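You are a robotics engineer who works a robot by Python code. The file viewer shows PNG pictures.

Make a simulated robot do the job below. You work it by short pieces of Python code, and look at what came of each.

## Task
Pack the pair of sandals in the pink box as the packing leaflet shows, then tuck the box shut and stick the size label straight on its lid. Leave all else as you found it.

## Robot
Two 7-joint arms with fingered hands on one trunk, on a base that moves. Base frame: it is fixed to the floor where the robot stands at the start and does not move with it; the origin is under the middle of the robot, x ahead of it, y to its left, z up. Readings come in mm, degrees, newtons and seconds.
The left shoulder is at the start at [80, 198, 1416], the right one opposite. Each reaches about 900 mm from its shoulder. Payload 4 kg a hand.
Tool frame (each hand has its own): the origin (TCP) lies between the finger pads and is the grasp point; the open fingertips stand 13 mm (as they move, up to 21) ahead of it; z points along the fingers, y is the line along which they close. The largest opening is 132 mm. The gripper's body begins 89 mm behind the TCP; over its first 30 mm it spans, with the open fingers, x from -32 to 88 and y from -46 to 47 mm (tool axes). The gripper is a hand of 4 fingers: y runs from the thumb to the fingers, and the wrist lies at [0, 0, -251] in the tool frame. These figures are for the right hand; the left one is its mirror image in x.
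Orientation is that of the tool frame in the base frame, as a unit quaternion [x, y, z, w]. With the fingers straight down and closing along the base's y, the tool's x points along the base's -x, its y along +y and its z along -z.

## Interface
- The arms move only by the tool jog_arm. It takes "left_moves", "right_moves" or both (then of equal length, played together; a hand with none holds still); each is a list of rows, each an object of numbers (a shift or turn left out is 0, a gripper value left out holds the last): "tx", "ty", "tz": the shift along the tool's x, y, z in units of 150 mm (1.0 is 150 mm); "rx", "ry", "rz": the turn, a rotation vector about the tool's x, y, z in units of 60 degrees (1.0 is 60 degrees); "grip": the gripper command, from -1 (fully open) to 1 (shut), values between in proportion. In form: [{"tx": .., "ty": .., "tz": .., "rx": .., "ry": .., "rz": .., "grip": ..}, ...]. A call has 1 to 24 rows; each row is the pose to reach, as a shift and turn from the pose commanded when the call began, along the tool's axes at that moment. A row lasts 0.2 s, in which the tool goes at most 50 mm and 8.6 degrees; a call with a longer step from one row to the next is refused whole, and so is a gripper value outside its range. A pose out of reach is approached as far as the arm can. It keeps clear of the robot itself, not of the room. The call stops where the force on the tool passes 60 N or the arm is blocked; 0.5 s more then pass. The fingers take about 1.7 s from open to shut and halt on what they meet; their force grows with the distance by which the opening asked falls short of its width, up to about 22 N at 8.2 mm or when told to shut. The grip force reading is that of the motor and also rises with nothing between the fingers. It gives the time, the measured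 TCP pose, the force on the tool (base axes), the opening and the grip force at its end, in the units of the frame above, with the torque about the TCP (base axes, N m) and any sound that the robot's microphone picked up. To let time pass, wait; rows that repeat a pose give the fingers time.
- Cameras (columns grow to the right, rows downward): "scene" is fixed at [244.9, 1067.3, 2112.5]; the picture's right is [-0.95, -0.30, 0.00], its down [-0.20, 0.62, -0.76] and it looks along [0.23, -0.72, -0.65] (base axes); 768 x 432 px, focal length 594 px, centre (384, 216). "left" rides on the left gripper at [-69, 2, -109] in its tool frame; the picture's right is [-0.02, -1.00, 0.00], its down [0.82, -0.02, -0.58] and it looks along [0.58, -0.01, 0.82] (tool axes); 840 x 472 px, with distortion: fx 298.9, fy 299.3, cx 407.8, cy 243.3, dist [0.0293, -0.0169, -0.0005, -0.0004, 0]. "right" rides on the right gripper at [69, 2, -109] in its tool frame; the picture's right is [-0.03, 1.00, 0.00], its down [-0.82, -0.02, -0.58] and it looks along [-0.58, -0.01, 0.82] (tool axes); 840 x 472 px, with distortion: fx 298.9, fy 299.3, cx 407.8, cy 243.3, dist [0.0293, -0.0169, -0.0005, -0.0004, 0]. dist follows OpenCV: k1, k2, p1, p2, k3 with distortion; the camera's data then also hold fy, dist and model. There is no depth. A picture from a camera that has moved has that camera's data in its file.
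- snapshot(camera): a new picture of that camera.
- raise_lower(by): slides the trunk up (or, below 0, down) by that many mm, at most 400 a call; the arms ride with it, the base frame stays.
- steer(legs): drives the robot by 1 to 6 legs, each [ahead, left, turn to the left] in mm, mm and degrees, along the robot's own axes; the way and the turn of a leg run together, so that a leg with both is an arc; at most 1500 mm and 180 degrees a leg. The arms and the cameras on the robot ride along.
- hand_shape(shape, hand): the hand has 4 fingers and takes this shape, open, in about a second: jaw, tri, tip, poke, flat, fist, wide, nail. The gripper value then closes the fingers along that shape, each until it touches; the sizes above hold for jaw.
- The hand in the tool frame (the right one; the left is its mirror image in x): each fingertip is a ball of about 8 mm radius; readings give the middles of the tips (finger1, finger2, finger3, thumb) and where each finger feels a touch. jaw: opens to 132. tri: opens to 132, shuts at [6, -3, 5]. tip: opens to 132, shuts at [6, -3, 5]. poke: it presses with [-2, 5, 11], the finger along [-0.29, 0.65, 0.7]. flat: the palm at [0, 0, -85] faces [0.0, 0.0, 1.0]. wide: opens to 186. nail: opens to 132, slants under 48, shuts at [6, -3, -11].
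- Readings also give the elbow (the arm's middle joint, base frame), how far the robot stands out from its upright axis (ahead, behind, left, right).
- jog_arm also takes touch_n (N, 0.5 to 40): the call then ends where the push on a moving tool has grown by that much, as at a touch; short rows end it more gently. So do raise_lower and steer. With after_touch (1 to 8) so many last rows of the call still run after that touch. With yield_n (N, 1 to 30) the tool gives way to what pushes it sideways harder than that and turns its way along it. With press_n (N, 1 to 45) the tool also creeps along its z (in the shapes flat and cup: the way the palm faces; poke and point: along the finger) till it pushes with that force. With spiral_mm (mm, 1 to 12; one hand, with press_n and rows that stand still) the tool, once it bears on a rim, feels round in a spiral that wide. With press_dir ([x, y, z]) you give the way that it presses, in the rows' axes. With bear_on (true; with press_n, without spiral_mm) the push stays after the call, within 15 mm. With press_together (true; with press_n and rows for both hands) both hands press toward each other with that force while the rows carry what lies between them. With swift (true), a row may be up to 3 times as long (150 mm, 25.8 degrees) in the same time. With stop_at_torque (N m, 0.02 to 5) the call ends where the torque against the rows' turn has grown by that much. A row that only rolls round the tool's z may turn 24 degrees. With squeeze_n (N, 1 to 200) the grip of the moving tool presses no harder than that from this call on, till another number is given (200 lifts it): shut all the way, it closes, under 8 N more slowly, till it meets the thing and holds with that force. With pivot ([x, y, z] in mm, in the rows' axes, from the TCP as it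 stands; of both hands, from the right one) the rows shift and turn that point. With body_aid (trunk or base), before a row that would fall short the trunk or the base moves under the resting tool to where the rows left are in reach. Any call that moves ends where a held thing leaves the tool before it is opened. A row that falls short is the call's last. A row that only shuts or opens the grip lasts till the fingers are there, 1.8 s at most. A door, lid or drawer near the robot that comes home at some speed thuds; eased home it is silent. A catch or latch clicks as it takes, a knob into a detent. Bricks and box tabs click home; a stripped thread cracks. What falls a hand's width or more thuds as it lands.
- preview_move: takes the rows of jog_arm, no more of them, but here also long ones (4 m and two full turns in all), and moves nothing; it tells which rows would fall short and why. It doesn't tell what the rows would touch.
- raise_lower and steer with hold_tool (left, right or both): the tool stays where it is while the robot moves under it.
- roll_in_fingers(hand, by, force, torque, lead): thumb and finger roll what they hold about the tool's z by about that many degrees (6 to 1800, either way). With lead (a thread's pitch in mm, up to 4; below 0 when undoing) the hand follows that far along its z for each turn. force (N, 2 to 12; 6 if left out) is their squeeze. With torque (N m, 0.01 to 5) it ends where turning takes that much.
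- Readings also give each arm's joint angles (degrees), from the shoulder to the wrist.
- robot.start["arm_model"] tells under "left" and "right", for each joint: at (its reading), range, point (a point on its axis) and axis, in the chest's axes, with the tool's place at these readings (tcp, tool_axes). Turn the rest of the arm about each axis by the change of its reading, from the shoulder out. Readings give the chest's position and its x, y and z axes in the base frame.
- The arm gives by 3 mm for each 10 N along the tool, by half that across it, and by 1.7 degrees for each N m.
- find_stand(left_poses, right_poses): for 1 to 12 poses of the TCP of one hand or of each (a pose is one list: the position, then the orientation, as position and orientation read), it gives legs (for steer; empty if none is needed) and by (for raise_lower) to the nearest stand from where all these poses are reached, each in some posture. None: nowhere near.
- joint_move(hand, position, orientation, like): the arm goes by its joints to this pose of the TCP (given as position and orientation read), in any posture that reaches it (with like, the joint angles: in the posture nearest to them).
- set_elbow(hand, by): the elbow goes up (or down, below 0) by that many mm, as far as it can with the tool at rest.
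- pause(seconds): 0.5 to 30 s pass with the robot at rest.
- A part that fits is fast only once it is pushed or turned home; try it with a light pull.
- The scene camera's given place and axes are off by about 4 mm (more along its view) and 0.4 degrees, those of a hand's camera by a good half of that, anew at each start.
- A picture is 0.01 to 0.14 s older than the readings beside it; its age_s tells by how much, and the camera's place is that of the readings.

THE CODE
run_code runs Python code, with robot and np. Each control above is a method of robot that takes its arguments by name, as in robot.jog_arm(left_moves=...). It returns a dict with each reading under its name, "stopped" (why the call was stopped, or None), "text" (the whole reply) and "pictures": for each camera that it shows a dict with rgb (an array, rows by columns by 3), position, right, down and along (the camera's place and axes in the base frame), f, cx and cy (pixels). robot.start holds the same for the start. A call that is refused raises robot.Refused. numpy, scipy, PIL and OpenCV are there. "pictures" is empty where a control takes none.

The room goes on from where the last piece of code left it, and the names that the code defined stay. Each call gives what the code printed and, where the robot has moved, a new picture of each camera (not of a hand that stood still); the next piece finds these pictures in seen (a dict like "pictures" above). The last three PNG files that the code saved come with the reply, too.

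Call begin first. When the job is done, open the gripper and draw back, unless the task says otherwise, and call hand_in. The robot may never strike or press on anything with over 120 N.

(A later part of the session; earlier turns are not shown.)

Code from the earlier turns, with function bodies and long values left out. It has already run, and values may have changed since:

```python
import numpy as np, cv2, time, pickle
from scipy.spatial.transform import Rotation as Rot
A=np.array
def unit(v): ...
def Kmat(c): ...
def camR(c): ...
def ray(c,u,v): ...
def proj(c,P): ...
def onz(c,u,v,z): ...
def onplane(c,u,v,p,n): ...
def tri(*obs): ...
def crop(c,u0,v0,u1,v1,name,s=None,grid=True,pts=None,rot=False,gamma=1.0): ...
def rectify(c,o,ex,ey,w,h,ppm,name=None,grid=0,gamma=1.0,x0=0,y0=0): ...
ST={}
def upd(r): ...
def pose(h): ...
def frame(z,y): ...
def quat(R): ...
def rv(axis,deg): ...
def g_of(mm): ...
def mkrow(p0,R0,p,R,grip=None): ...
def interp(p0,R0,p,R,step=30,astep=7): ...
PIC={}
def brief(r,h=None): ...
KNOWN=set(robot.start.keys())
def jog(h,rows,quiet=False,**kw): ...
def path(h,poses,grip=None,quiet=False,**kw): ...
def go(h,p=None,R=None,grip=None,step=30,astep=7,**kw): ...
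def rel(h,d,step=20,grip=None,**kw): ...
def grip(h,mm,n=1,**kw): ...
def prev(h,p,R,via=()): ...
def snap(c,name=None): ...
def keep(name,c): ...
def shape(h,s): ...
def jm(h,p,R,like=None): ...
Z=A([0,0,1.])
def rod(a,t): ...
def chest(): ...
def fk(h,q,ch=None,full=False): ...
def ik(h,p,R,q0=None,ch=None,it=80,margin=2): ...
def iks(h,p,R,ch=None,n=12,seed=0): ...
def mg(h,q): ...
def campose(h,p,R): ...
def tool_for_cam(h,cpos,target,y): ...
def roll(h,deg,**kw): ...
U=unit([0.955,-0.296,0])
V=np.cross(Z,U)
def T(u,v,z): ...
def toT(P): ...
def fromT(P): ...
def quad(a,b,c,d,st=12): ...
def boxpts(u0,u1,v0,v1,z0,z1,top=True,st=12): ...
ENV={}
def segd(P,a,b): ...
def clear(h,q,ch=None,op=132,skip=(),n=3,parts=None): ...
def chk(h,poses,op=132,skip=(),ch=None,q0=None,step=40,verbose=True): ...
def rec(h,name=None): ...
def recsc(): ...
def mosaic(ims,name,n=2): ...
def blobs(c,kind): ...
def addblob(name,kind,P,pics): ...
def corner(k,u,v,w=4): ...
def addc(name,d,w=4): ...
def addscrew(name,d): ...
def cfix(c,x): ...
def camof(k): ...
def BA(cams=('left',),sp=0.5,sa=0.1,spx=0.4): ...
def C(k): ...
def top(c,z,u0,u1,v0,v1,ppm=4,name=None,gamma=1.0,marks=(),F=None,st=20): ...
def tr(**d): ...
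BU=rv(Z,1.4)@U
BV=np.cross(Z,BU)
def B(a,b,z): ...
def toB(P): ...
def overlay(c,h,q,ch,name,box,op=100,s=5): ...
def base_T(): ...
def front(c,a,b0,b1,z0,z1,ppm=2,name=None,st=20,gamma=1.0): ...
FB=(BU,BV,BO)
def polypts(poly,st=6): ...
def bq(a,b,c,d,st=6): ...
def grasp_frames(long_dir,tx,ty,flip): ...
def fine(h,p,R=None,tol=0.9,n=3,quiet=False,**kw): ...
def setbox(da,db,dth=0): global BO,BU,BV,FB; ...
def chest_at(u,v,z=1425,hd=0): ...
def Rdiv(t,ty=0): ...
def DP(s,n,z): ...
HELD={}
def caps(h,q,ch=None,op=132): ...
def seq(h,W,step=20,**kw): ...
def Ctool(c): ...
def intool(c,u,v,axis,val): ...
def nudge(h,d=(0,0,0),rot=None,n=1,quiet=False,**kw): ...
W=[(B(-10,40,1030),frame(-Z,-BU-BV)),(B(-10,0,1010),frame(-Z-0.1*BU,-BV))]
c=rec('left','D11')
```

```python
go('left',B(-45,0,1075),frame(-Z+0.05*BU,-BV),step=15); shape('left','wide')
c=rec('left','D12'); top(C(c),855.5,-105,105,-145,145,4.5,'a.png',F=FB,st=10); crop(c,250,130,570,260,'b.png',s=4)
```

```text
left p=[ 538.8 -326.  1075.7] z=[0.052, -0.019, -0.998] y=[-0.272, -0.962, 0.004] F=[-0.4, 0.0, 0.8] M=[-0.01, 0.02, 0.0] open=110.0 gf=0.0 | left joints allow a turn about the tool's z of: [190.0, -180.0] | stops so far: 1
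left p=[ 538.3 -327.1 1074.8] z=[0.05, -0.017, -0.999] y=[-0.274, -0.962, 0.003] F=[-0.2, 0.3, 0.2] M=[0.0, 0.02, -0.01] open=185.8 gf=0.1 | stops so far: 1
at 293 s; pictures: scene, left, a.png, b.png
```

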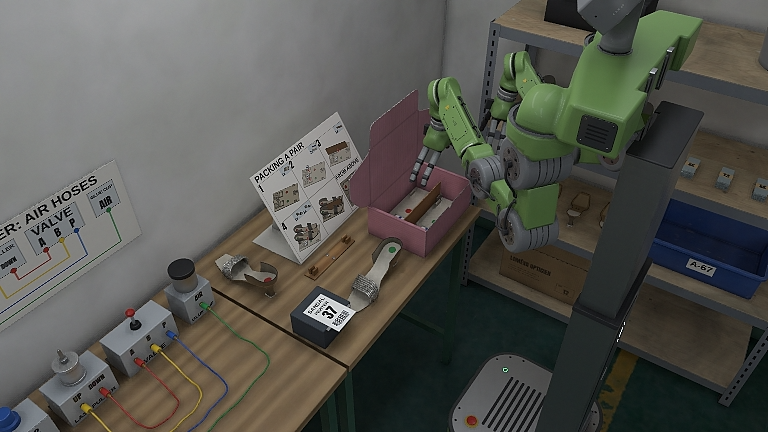

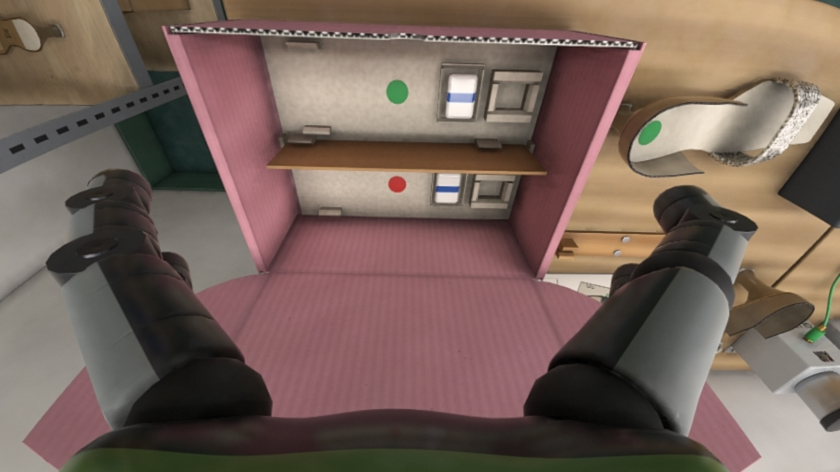

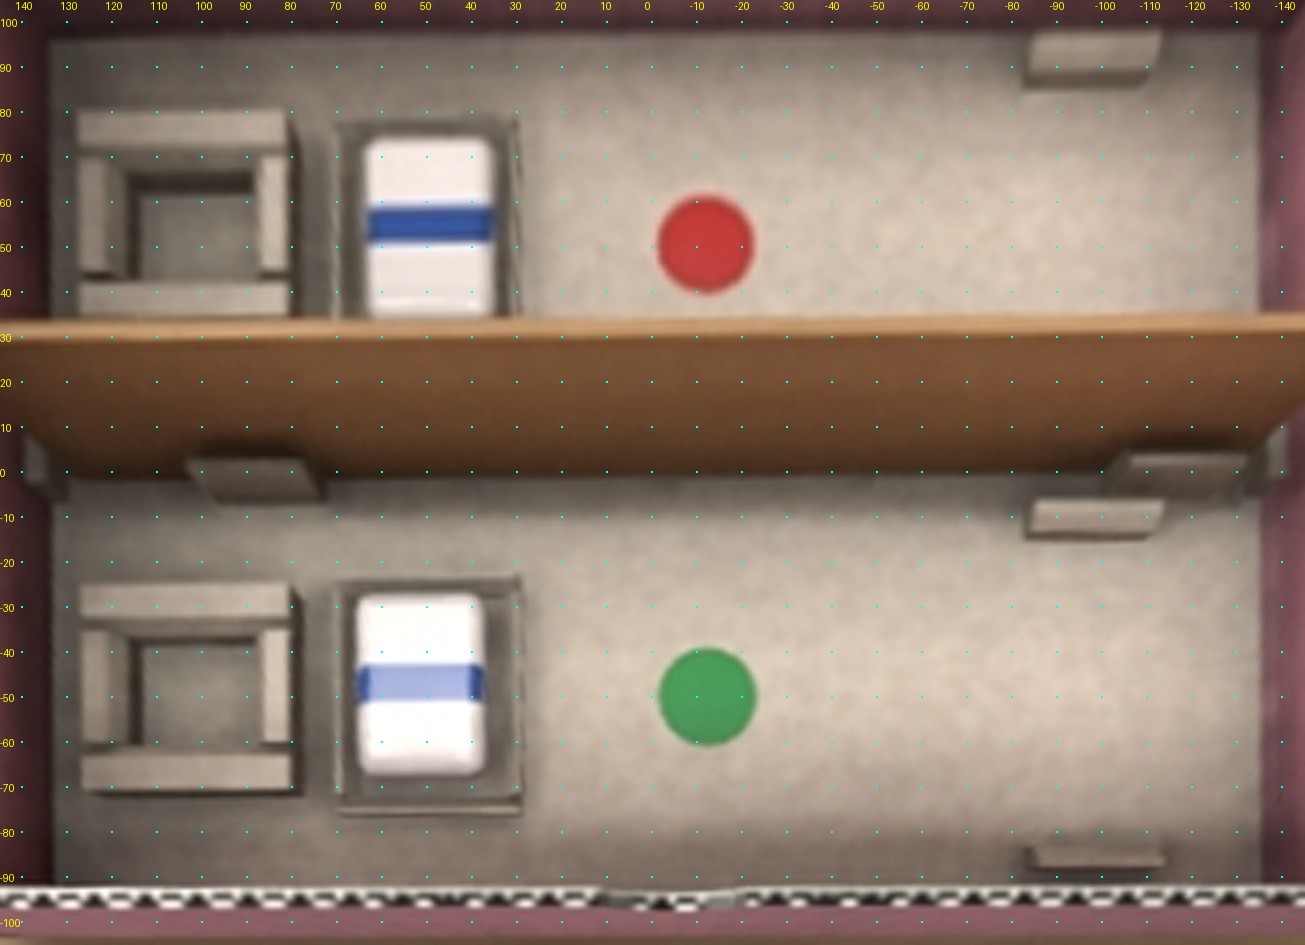

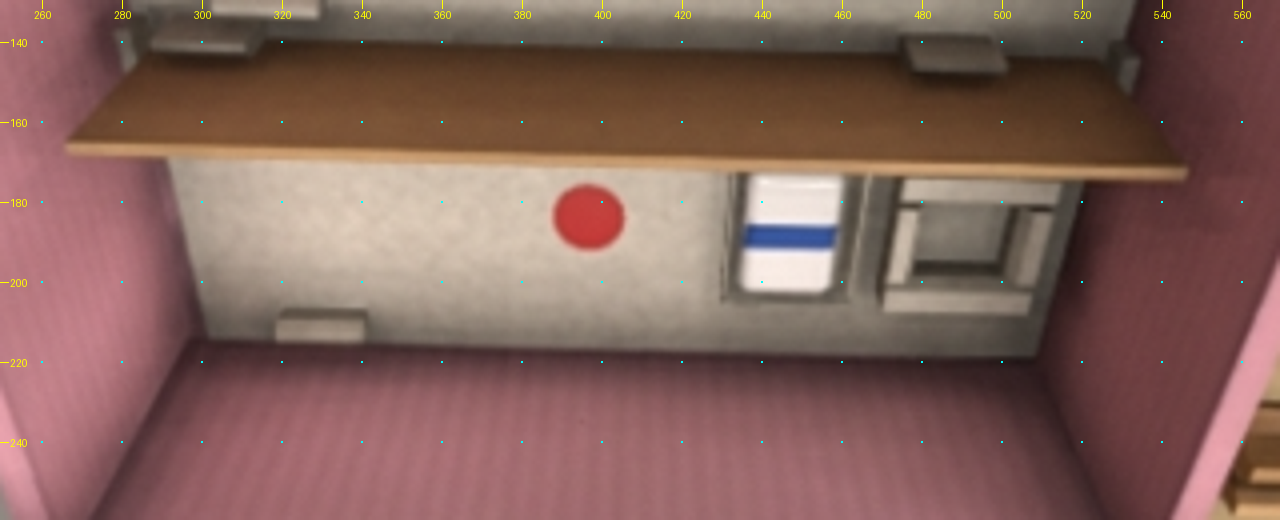

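```python
shape('left','jaw')
views=[(T(430,150,1040),T(610,130,880),-V),(T(410,130,960),T(610,130,880),-V)]
poses=[(T(560,150,1060),frame(-Z+0.2*U,-V))]+[tool_for_cam('left',*v) for v in views]
for p,R in poses: print(toT(p),toT(R[:,2]))
chk('left',poses,op=132)
r=prev('left',*poses[-1],via=poses[:-1])
```

```text
left p=[ 538.4 -327.2 1074.7] z=[0.05, -0.017, -0.999] y=[-0.272, -0.962, 0.003] F=[-0.2, -0.5, 0.0] M=[0.04, -0.02, 0.02] open=131.7 gf=0.0 | stops so far: 1
[ 560.  150. 1060.] [ 0.2  0.  -1. ]
[521.8 141.3 949.8] [ 0.2 -0.1 -1. ]
[527.2 132.  906.2] [ 0.5 -0.  -0.8]
[ 560.  150. 1060.] q [   8.  -50.   84.   84.   53. -137.  -45.] err 0.3 worst [(89, 'box', 'tip'), (111, 'sandG', 'tip'), (142, 'div', 'tip')] end [(108, 'sandG', 'tip'), (116, 'box', 'tip'), (143, 'disp', 'tip')]
[521.8 141.3 949.8] q [  12.  -51.   60.   95.   44. -113.  -66.] err 0.0 worst [(39, 'sandG', 'tip'), (67, 'box', 'tip'), (78, 'table', 'tip')] end [(39, 'sandG', 'tip'), (67, 'box', 'tip'), (78, 'table', 'tip')]
[527.2 132.  906.2] q [  8. -54.  39. 106.  23. -68. -80.] err 0.0 worst [(17, 'sandG', 'tip'), (34, 'table', 'tip'), (57, 'box', 'tip')] end [(17, 'sandG', 'tip'), (34, 'table', 'tip'), (57, 'box', 'tip')]
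left hand would fall short: row 3 (row 3: the arm would meet the robot's body; short by 22.0 mm and 10.0 degrees; another posture of the arm reaches the last pose; with body_aid the robot looks for a place from which the rows are in reach)
left fingertips at the last pose, as now bent (base frame): [[509.0, -98.0, 893.0], [538.0, -107.0, 913.0], [582.0, 37.0, 913.0], [553.0, 45.0, 894.0]]
at 294 s; pictures: scene, left
```

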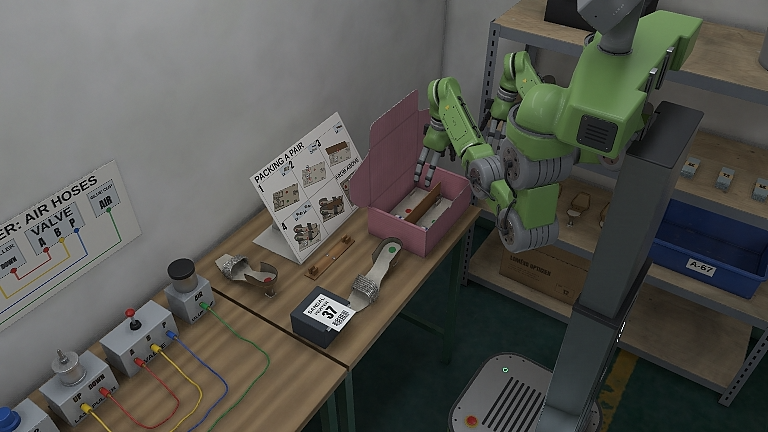

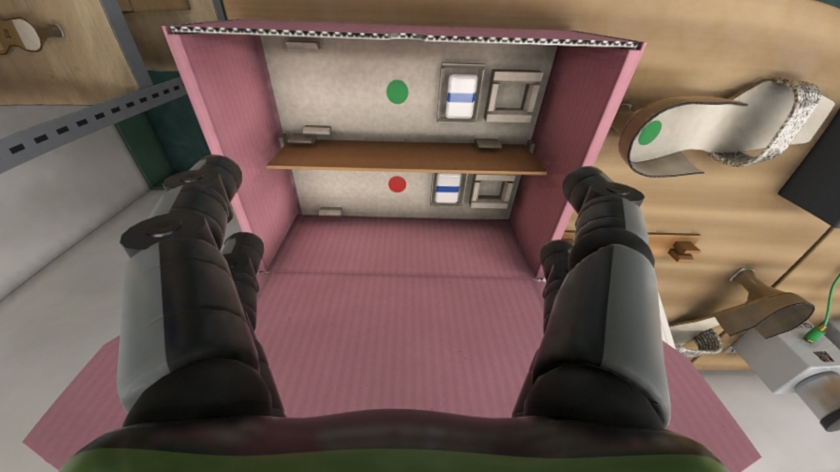

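```python
r=upd(robot.steer(legs=[[-140,0,0]])); print(r['stopped'],base_T())
views=[(T(430,150,1040),T(610,130,880),-V),(T(400,130,960),T(610,130,890),-V)]
poses=[(T(510,150,1060),frame(-Z+0.2*U,-V))]+[tool_for_cam('left',*v) for v in views]
chk('left',poses,op=132)
seq('left',poses[:2]); shape('left','wide'); g1=rec('left','G1')
seq('left',poses[2:],step=10,touch_n=4); g2=rec('left','G2')
crop(g1,200,100,640,330,'a.png',s=3); crop(g2,200,130,640,360,'b.png',s=3)
```

```text
stopped in leg 1: the robot was blocked (trunk on the other arm, right, 1.30 m up); the commanded pose is now the measured one [  85.3  -84.2 1417.6]
[ 510.  150. 1060.] q [   8.  -46.   85.   79.   53. -136.  -45.] err 0.2 worst [(95, 'box', 'tip'), (123, 'sandG', 'tip'), (171, 'div', 'tip')] end [(120, 'sandG', 'tip'), (123, 'box', 'tip'), (153, 'disp', 'tip')]
[521.8 141.3 949.8] q [   9.  -38.   63.   80.   43. -114.  -64.] err 0.0 worst [(39, 'sandG', 'tip'), (67, 'box', 'tip'), (78, 'table', 'tip')] end [(39, 'sandG', 'tip'), (67, 'box', 'tip'), (78, 'table', 'tip')]
[520.2 132.  913.1] q [  6. -47.  43.  97.  22. -67. -78.] err 0.1 worst [(27, 'sandG', 'tip'), (40, 'table', 'tip'), (58, 'box', 'tip')] end [(27, 'sandG', 'tip'), (40, 'table', 'tip'), (58, 'box', 'tip')]
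STOPPED: stopped in row 1 (right hand): the arm was blocked (arm near the robot's body); the commanded pose is now the measured one | left p=[ 474.3 -307.6 1074.8] z=[0.05, -0.017, -0.999] y=[-0.27, -0.963, 0.003] F=[0.5, 0.4, -0.2] M=[0.02, 0.02, 0.0] open=131.6 gf=0.0 | left joints allow a turn about the tool's z of: [190.0, -170.0] | hardest press of base, trunk or arm so far: 88 N | stops so far: 3 | stopped in row 1 (right hand): the arm was blocked (arm near the robot's body); the commanded pose is now the measured one
left p=[ 474.7 -307.9 1074.9] z=[0.05, -0.015, -0.999] y=[-0.27, -0.963, 0.001] F=[-0.6, 0.0, -0.3] M=[0.04, 0.02, 0.0] open=186.0 gf=0.0 | hardest press of base, trunk or arm so far: 88 N | stops so far: 3
STOPPED: stopped in row 4 (right hand): the arm was blocked (arm near the robot's body); the commanded pose is now the measured one | left p=[ 481.  -285.8 1062.7] z=[0.092, -0.033, -0.995] y=[-0.272, -0.962, 0.007] F=[0.2, -0.2, 0.4] M=[0.02, -0.03, 0.02] open=186.0 gf=0.1 | left joints allow a turn about the tool's z of: [190.0, -180.0] | hardest press of base, trunk or arm so far: 88 N | stops so far: 4 | stopped in row 4 (right hand): the arm was blocked (arm near the robot's body); the commanded pose is now the measured one
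at 300 s; hardest press of base, trunk or arm so far: 88 N; pictures: scene, right, left, a.png, b.png
```

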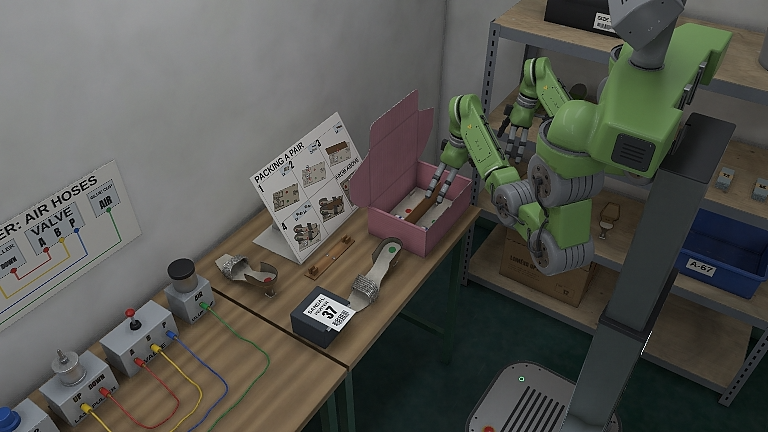

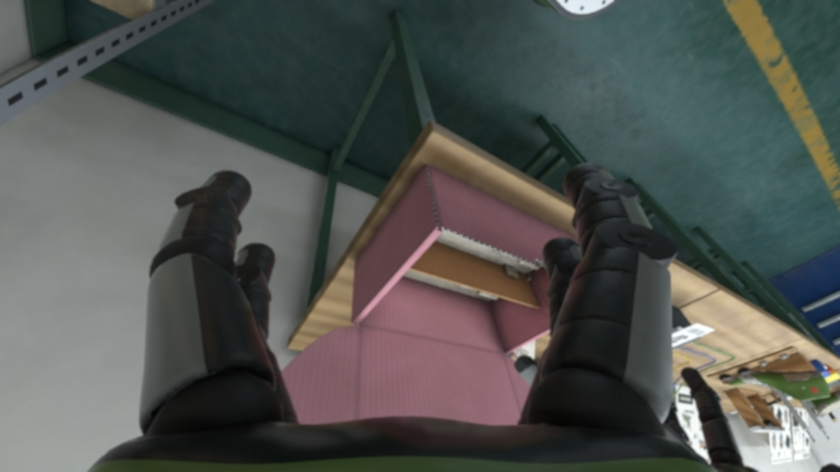

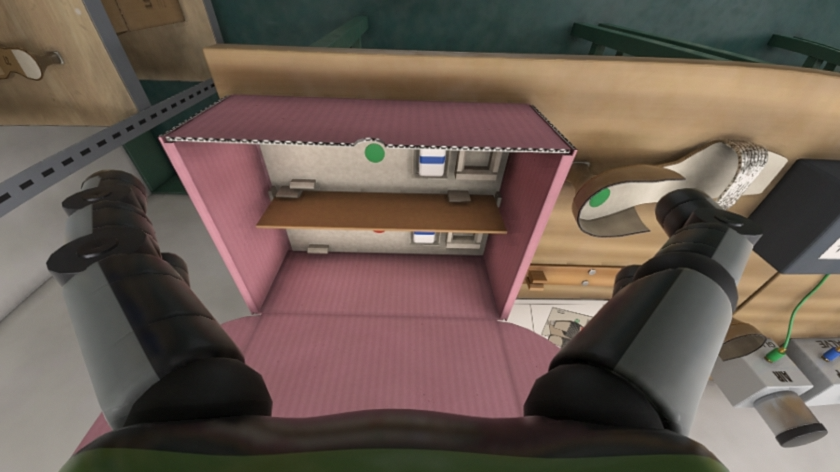

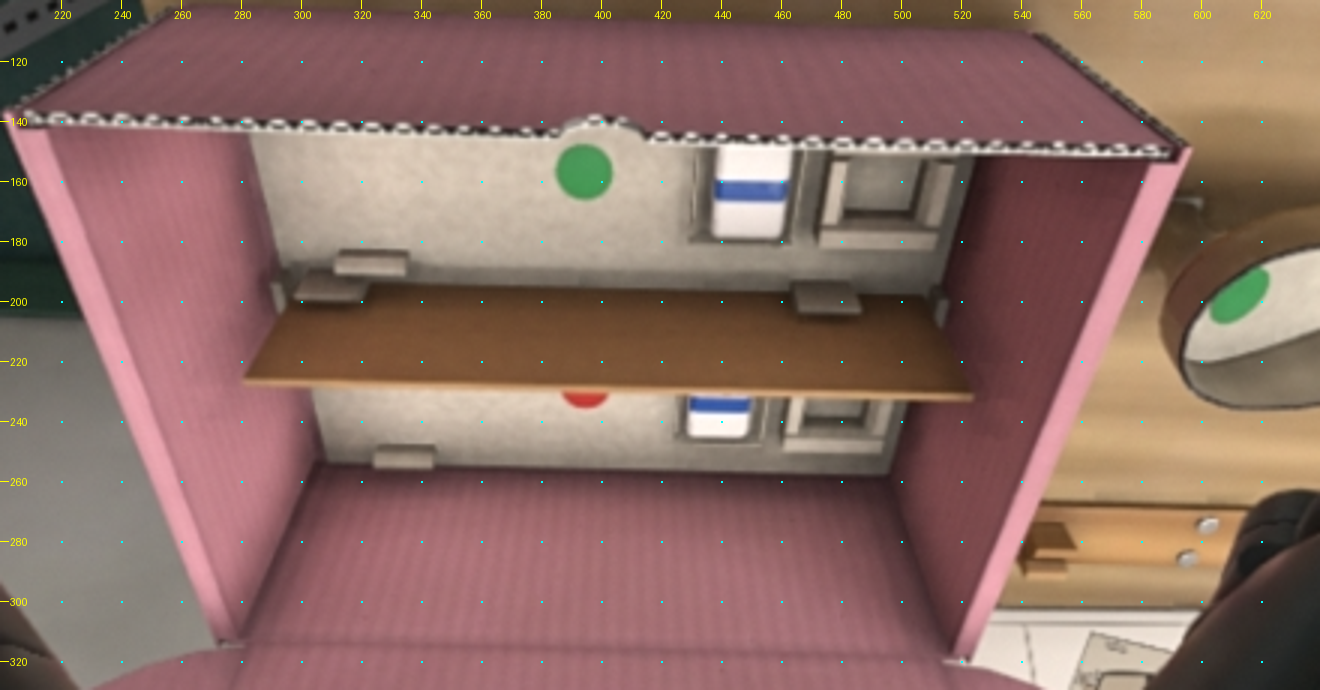

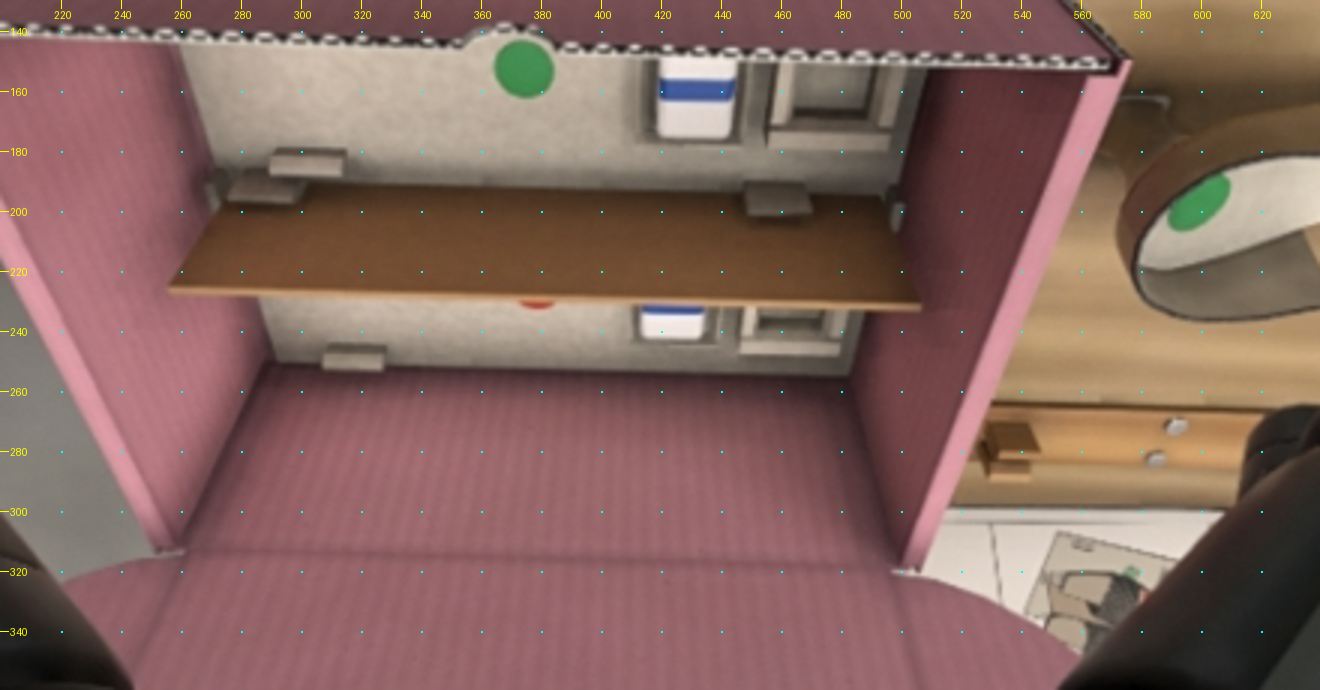

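```python
print(ST['right_joint angles'],toT(pose('right')[0]),toT(ST['right_elbow']),base_T())
p0,R0=pose('right')
q=A(ST['right_joint angles']); pts=fk('right',q,None,True)[2]; print(toT(pts)-base_T())
out=unit(toT(pts[5]-pts[1])*A([1,1,0])); print(out)
tgt=p0+fromT(out)*70
print(ik('right',tgt,R0)); r=prev('right',tgt,R0); chk('right',[(tgt,R0)]);
```

```text
[27.5, -43.5, 94.8, 66.0, 130.9, 151.6, -28.0] [ 489.2 -390.7 1067.1] [ 198.5 -300.  1206.2] [  86.5  -84.9 1404.1]
[[  77.1 -198.6   99.8]
 [  77.2 -198.5   -0.2]
 [ -25.2 -144.3 -121.9]
 [ 110.5 -216.  -198.9]
 [ 201.9 -264.2 -186.2]
 [ 364.9 -350.5  -91.3]
 [ 374.8 -338.1 -159.5]]
[ 0.9 -0.5 -0. ]
(array([ 27.2, -21. ,  87. ,  49.8, 133.2, 148.4, -25.5]), np.float64(0.004082520983631212), np.float64(0.0008401592783708327))
every row is in reach
right fingertips at the last pose, as now bent (base frame): [[364.0, -499.0, 1065.0], [398.0, -490.0, 1073.0], [439.0, -631.0, 1062.0], [405.0, -641.0, 1055.0]]
[ 551.1 -423.4 1067.1] q [ 27. -21.  87.  50. 133. 149. -26.] err 0.0 worst [(119, 'box', 'tip'), (171, 'lid', 'tip'), (174, 'shelf', 'wr')] end [(119, 'box', 'tip'), (171, 'lid', 'tip'), (174, 'shelf', 'wr')]
at 300 s; hardest press of base, trunk or arm so far: 88 N; pictures: scene
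```

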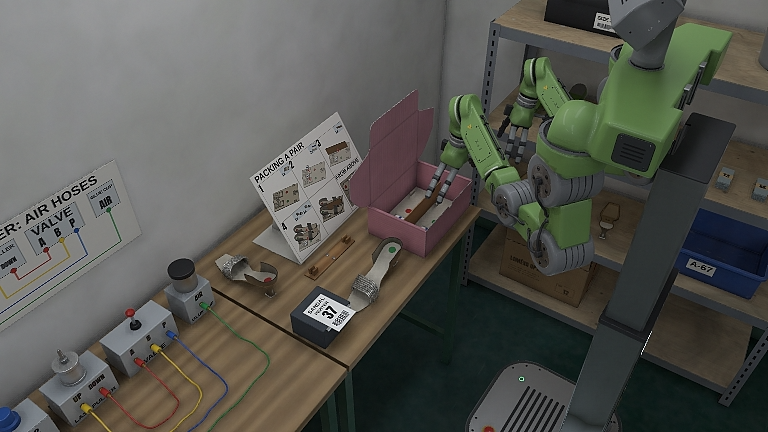

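```python
r=go('right',tgt,R0,step=7)
q=A(ST['right_joint angles']); print(q); print(toT(fk('right',q,None,True)[2][2])-base_T())
r=upd(robot.pause(seconds=1)); print(r['text'][-400:])
```

```text
right p=[ 401.  -566.2 1069. ] z=[0.183, 0.128, -0.975] y=[-0.28, 0.957, 0.073] F=[-0.1, -1.2, -0.1] M=[-0.01, -0.04, -0.01] open=131.9 gf=0.0 | right joints allow a turn about the tool's z of: [210.0, -150.0] | hardest press of base, trunk or arm so far: 88 N | stops so far: 4
[ 27.4 -21.4  86.9  51.1 132.3 149.8 -26.5]
[  22.8 -169.7 -156.5]
 -21.4, 86.9, 51.1, 132.3, 149.8, -26.6]
right_elbow: [149.3, -392.8, 1212.5]
trunk travel left (down, up): [-813.0, 27.0]
robot x, y, heading: [56.7, -100.6, -17.7]
stands out: [538.0, 275.0, 296.0, 436.0]
chest position: [57.7, -106.6, 1404.1]
chest axes: [[0.9533, -0.3022, -0.0018], [0.3022, 0.9533, 0.001], [0.0014, -0.0015, 1.0]]
hardest press of base, trunk or arm so far: 88 N
stops so far: 4
at 304 s; hardest press of base, trunk or arm so far: 88 N; pictures: scene, right
```

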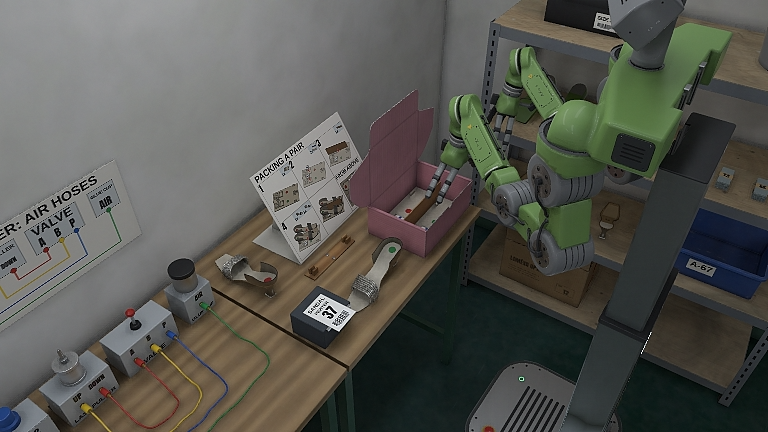

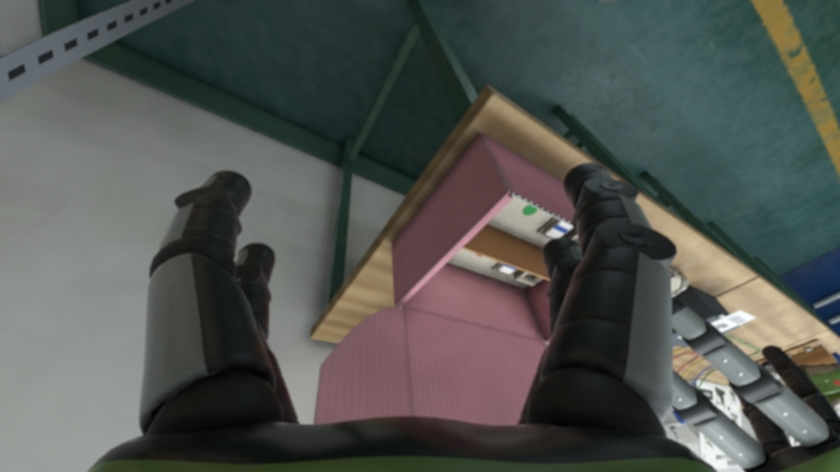

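```python
def trunk_gap(h,q):
    ch=(np.zeros(3),np.eye(3)); p,R,pts,axs=fk(h,q,ch,True)
    ax=axs[2]; e1=unit(np.cross(ax,Z)); best=1e9
    for s in np.linspace(-45,45,7):
        for sg in(-1,1):
            P=pts[2]+ax*s+e1*58*sg; dx=P[0]+68; dy=abs(P[1])-100
            best=min(best,np.hypot(max(dx,0),max(dy,0)) if (dx>0 or dy>0) else max(dx,dy))
    return best
_clear0=clear
def clear(h,q,ch=None,op=132,skip=(),n=3,parts=None):
    return sorted(_clear0(h,q,ch,op,skip,n,parts)+[(round(trunk_gap(h,q)),'TRUNK','j3')])[:n]
for q in ([27.5,-43.5,94.8,66,130.9,151.6,-28],[55.7,-53.6,76.9,93.2,110.7,158.3,12.3],ST['right_joint angles']): print(trunk_gap('right',A(q)))
print(trunk_gap('left',A(ST['left_joint angles'])))
r=upd(robot.steer(legs=[[-80,0,0]])); print(r['stopped'],base_T())
shape('left','jaw')
chk('left',poses,op=132);
```

```text
4.4604256041528885
0.4209757705214514
56.07333890630336
122.4680293092728
None [   0.1  -83.8 1404.7]
left p=[ 402.8 -261.5 1061.7] z=[0.092, -0.033, -0.995] y=[-0.272, -0.962, 0.007] F=[-0.5, -0.8, 0.6] M=[0.02, 0.05, -0.05] open=131.5 gf=0.0 | hardest press of base, trunk or arm so far: 88 N | stops so far: 4
[ 510.  150. 1060.] q [   6.  -27.   87.   57.   51. -134.  -46.] err 0.0 worst [(43, 'TRUNK', 'j3'), (120, 'sandG', 'tip'), (123, 'box', 'tip')] end [(43, 'TRUNK', 'j3'), (120, 'sandG', 'tip'), (123, 'box', 'tip')]
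[521.8 141.3 949.8] q [   7.  -23.   67.   61.   42. -112.  -62.] err 0.0 worst [(39, 'sandG', 'tip'), (48, 'TRUNK', 'j3'), (67, 'box', 'tip')] end [(39, 'sandG', 'tip'), (48, 'TRUNK', 'j3'), (67, 'box', 'tip')]
[520.2 132.  913.1] q [  4. -37.  52.  81.  22. -71. -75.] err 0.0 worst [(27, 'sandG', 'tip'), (40, 'table', 'tip'), (41, 'TRUNK', 'j3')] end [(27, 'sandG', 'tip'), (40, 'table', 'tip'), (41, 'TRUNK', 'j3')]
at 307 s; hardest press of base, trunk or arm so far: 88 N; pictures: scene, right, left
```

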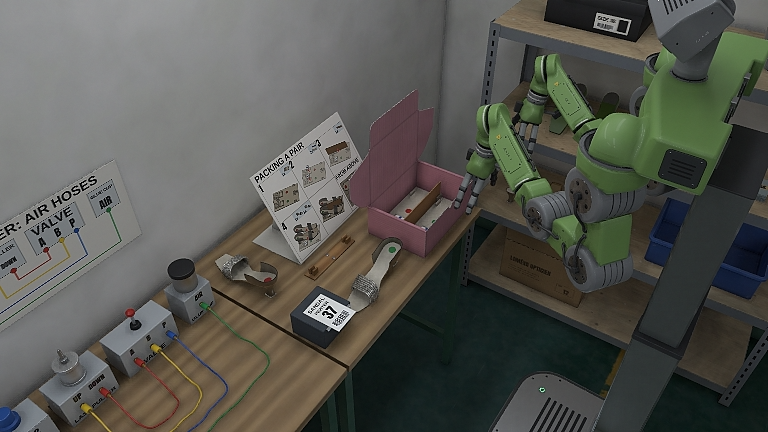

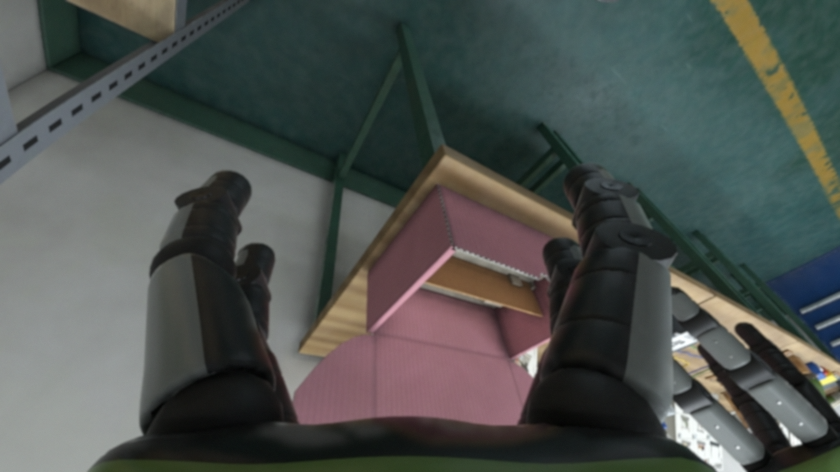

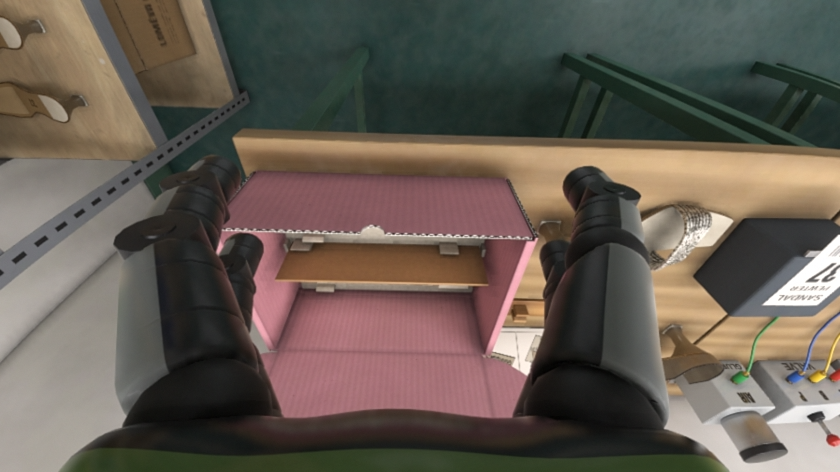

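```python
KNOWN|={'hardest press of base, trunk or arm so far','stops so far'}
class Halt(Exception): pass
def guard():
    for h in('left','right'):
        g_=trunk_gap(h,A(ST[h+'_joint angles']))
        if g_<18: print('WARNING trunk gap',h,round(g_))
def seq(h,W,step=20,soft=False,**kw):
    for p,R in W:
        r=go(h,p,R,step=step,quiet=True,**kw); guard()
        if r['stopped']:
            brief(r,h)
            if soft: return r
            raise Halt('stopped')
        extra={k:r[k] for k in r if k not in KNOWN and 'joints allow' not in k and 'touch' not in k and 'mean force' not in k}
        if extra:
            print(extra)
            if any('out of reach' in k for k in extra) and np.linalg.norm(pose(h)[0]-p)>15: brief(r,h); raise Halt('short')
    print(h,'T',toT(pose(h)[0]),'B',toB(pose(h)[0]),'F',ST[h+'_ft_force'],'M',ST[h+'_moment'],'q',ST[h+'_joint angles'],'open',ST[h+'_opening']); return r
def drive(legs,**kw):
    for h in('left','right'):
        if trunk_gap(h,A(ST[h+'_joint angles']))<18: raise Halt('arm near trunk '+h)
    r=upd(robot.steer(legs=legs,**kw)); print('base',base_T(),ST['robot x, y, heading'],{k:r[k] for k in r if k not in KNOWN and 'touch' not in k})
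    if r['stopped']: raise Halt(r['stopped'])
seq('left',poses[:2]); shape('left','wide'); g1=rec('left','G1')
seq('left',poses[2:],step=10,touch_n=4); g2=rec('left','G2')
crop(g1,200,100,640,330,'a.png',s=3); crop(g2,200,130,640,360,'b.png',s=3)
```

```text
left T [521.9 138.5 949.4] B [-125.6  292.9  949.4] F [0.2, 0.5, -0.4] M [-0.02, 0.01, 0.03] q [6.8, -22.8, 66.7, 63.7, 44.6, -116.7, -59.4] open 131.8
left p=[539.2 -22.  949.9] z=[0.196, -0.136, -0.971] y=[-0.351, -0.934, 0.06] F=[-0.4, 0.7, -0.1] M=[0.01, 0.01, 0.0] open=186.2 gf=0.0
left T [519.3 132.9 914.1] B [-128.3  287.4  914.1] F [-1.0, 0.0, -0.2] M [-0.02, 0.02, 0.01] q [4.0, -36.8, 51.6, 85.0, 23.1, -74.7, -73.3] open 185.3
at 315 s; hardest press of base, trunk or arm so far: 88 N; pictures: scene, left, a.png, b.png
```

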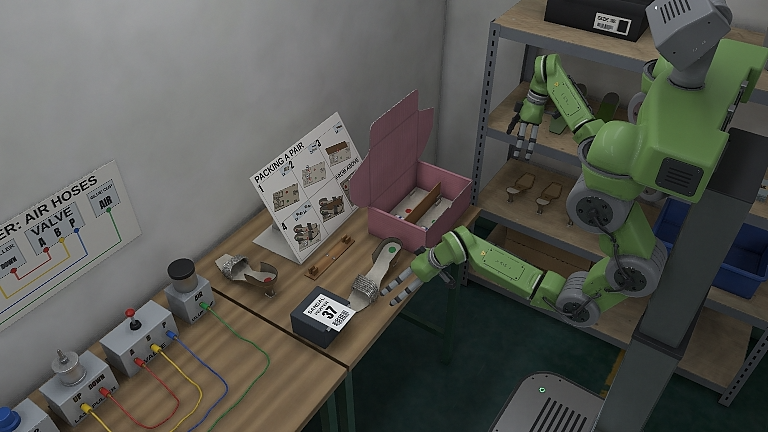

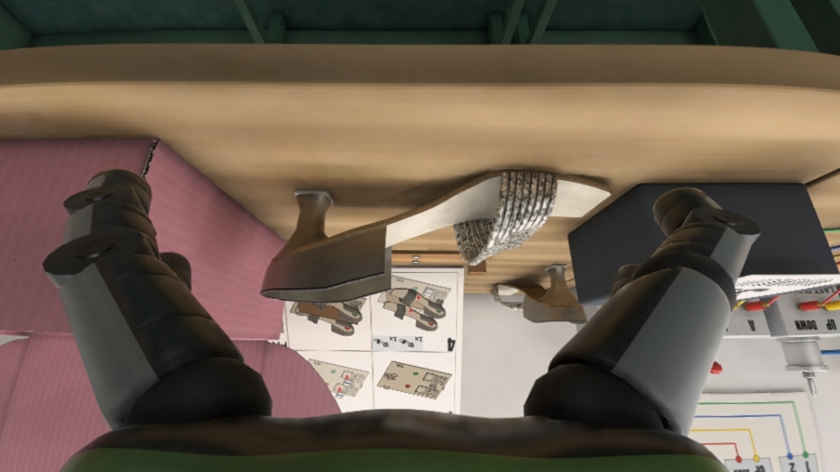

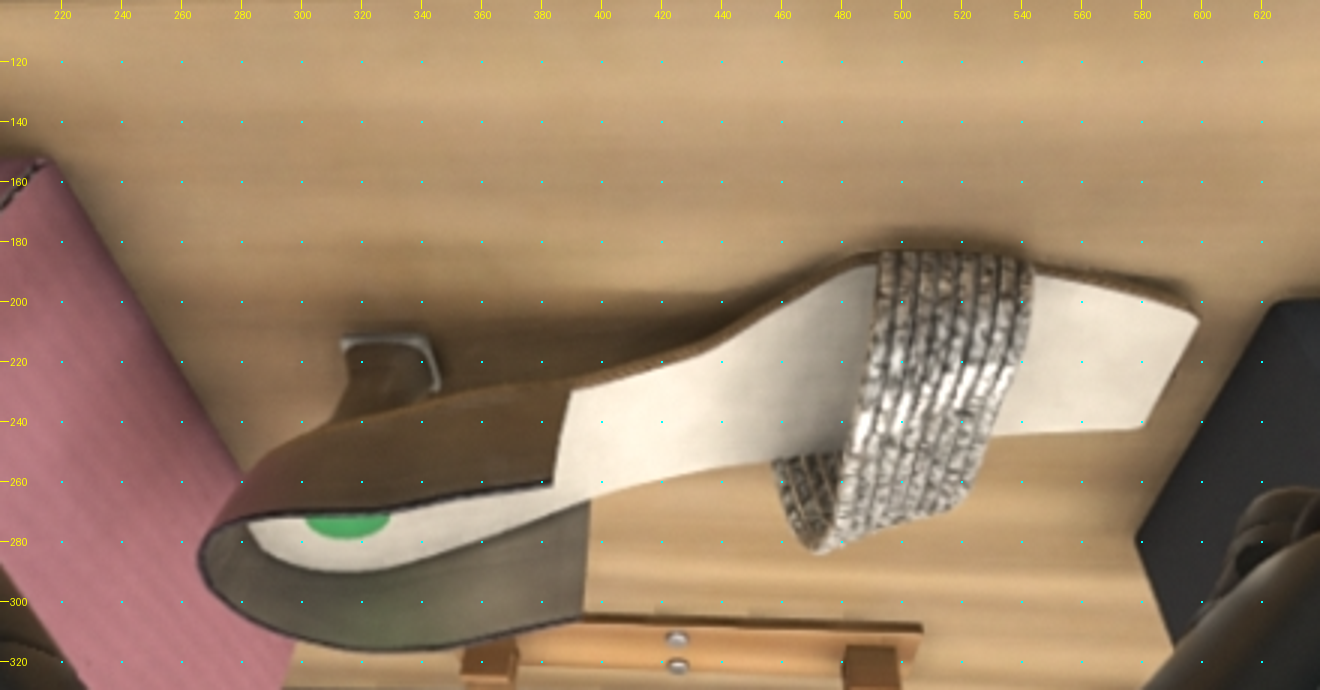

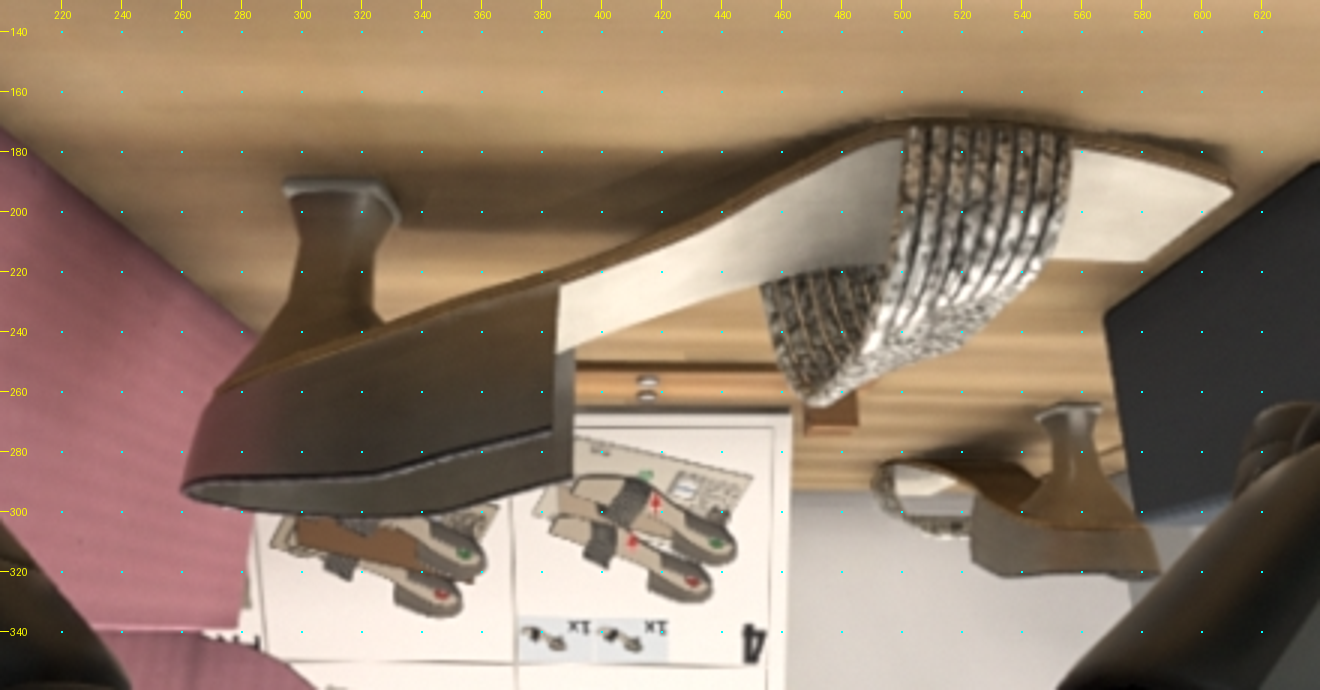

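```python
crop(PIC['L1'],280,50,580,180,'a.png',s=4); crop(PIC['S10'],230,70,590,210,'b.png',s=4)
GP={}
for n,d in dict(cupNtop=dict(G1=(383.5,261),G2=(383.5,272.5),L1=(398.5,86),S10=(378,99)),cupFtop=dict(G1=(394,305.5),G2=(390,288.5),L1=(400,161.5),S10=(383,191)),cupNbot=dict(G1=(389.5,229.5),G2=(386,225)),cupFbot=dict(G1=(396,266),G2=(391,246)),toeN=dict(G1=(599,206),G2=(610.5,193.5),L1=(567,78),S10=(576,104)),toeF=dict(G1=(580,242),G2=(581,216.5),L1=(556,126),S10=(566,155)),heelNB=dict(G1=(313,212),G2=(293.5,189.5)),heelNF=dict(G1=(342,211),G2=(327,189)),cupback=dict(G1=(265,285),G2=(259.5,293))).items():
    P,e=tr(**d); GP[n]=P; print(n,toT(P),e)
for k,uv in [('G1',(313,212)),('G1',(342,211)),('G1',(346.5,229)),('G2',(293.5,189.5)),('G2',(327,189)),('G2',(333.5,202))]: print(k,toT(onz(C(k),*uv,850)))
```

```text
cupNtop [585.1 120.8 919.8] [0.9 0.5 1.1 1.1]
cupFtop [645.1 122.9 919.3] [0.1 0.7 0.9 1.1]
cupNbot [591.9 120.1 884.2] [0.4 0.4]
cupFbot [636.5 122.2 885.2] [0.2 0.2]
toeN [584.9 277.3 860.8] [0.5 0.3 0.7 0.6]
toeF [626.4 280.2 860.2] [0.4 0.3 0.9 0.8]
heelNB [607.4  46.4 849.9] [0.5 0.5]
heelNF [605.5  72.9 849.8] [0.3 0.3]
cupback [603.2  35.8 930.8] [0.4 0.4]
G1 [607.3  46.  850. ]
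G1 [605.4  72.7 850. ]
G1 [628.1  72.4 850. ]
G2 [607.  47. 850.]
G2 [605.1  73.3 850. ]
G2 [627.5  73.3 850. ]
at 315 s; hardest press of base, trunk or arm so far: 88 N; pictures: a.png, b.png
```

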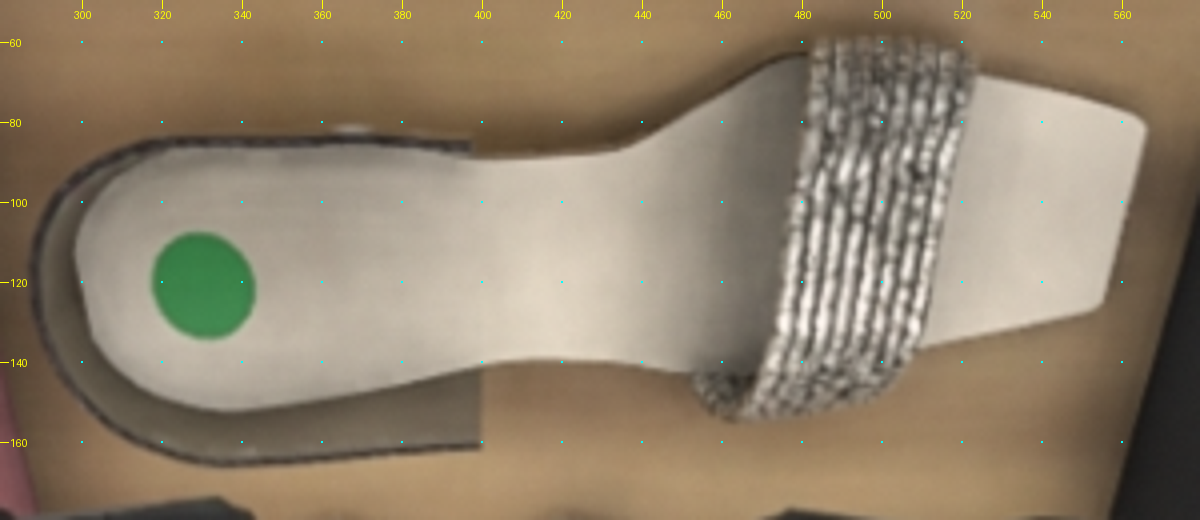

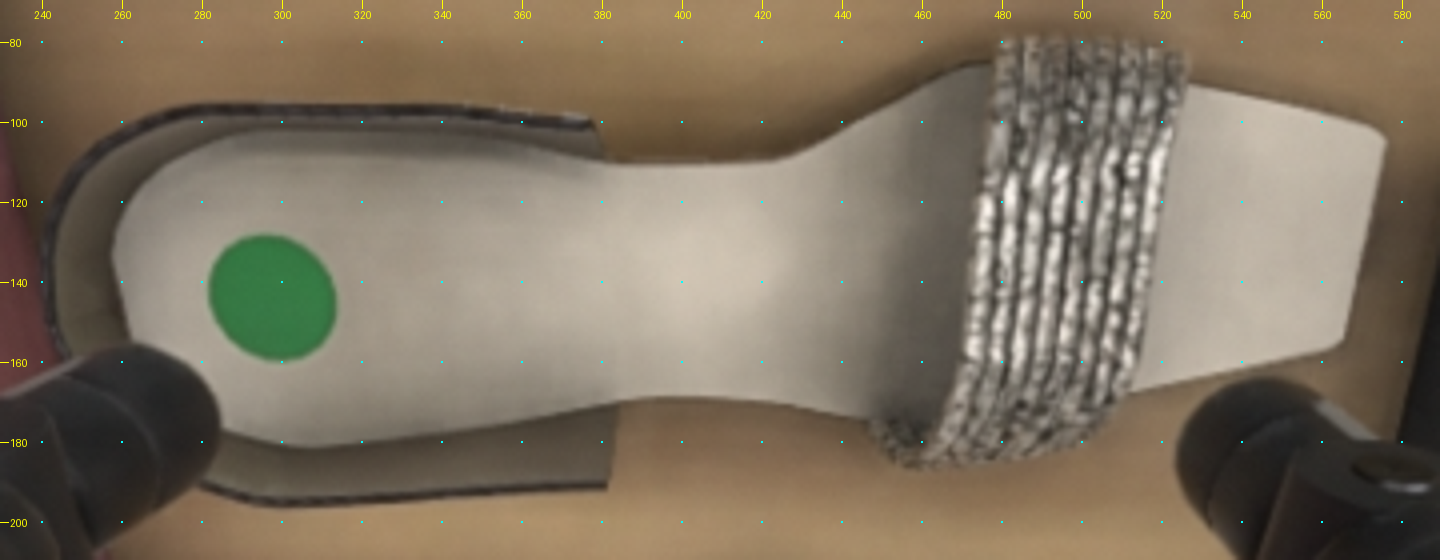

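```python
shape('left','jaw')
seq('left',[(T(490,170,960),frame(-Z+0.3*U,-V)),(T(490,200,1030),frame(-Z+0.1*U,-V))])
c,Cc=chest(); print(clear('right',A(ST['right_joint angles']),(c+U*130,Cc)),clear('left',A(ST['left_joint angles']),(c+U*130,Cc)))
drive([[130,0,0]])
HG=T(617.3,60.3,850); sG=unit(T(605.7,278.8,850)-HG); wG=np.cross(Z,sG)
def SG(s,w,z): return HG+sG*s+wG*w+Z*z
Rs=frame(-Z,-sG)
W=[(SG(110,-20,115),Rs),(SG(180,-20,115),Rs)]
chk('left',W,op=132)
seq('left',W[:1]); a=rec('left','G3'); seq('left',W[1:]); b=rec('left','G4')
crop(a,340,0,560,230,'a.png',s=5); crop(b,250,0,470,230,'b.png',s=5)
```

```text
left p=[535.7 -26.9 914. ] z=[0.568, -0.17, -0.805] y=[-0.299, -0.954, -0.009] F=[-0.7, 0.2, 0.6] M=[0.01, -0.02, 0.01] open=131.8 gf=0.0
left T [ 490.1  199.2 1029.9] B [-155.9  354.4 1029.9] F [-0.1, 0.5, -0.1] M [0.0, -0.01, 0.02] q [12.9, -24.8, 85.0, 55.1, 55.4, -140.7, -47.5] open 130.9
[(54, 'TRUNK', 'j3'), (117, 'box', 'tip'), (129, 'lid', 'tip')] [(40, 'TRUNK', 'j3'), (74, 'sandG', 'tip'), (97, 'disp', 'tip')]
base [ 137.8  -83.6 1388. ] [106.7, -123.8, -17.5] {}
[631.4 171.2 965. ] q [   8.  -16.   74.   48.   50. -134.  -45.] err 0.0 worst [(10, 'sandG', 'tip'), (57, 'disp', 'tip'), (62, 'TRUNK', 'j3')] end [(10, 'sandG', 'tip'), (57, 'disp', 'tip'), (62, 'TRUNK', 'j3')]
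[627.7 241.1 965. ] q [  18.  -12.   71.   47.   50. -134.  -54.] err 0.0 worst [(11, 'sandG', 'tip'), (32, 'disp', 'tip'), (67, 'TRUNK', 'j3')] end [(28, 'disp', 'tip'), (38, 'sandG', 'tip'), (76, 'TRUNK', 'j3')]
left T [629.  172.  966.3] B [-17.7 323.8 966.3] F [0.2, 0.4, -0.8] M [0.02, 0.01, -0.01] q [8.4, -17.1, 75.3, 47.8, 49.8, -134.0, -45.5] open 130.9
left T [628.6 241.3 965.9] B [-16.4 393.1 965.9] F [0.7, -0.1, 0.0] M [-0.02, -0.01, -0.01] q [17.5, -12.4, 72.1, 46.0, 49.5, -134.0, -54.1] open 130.9
at 324 s; hardest press of base, trunk or arm so far: 88 N; pictures: scene, right, left, a.png, b.png
```

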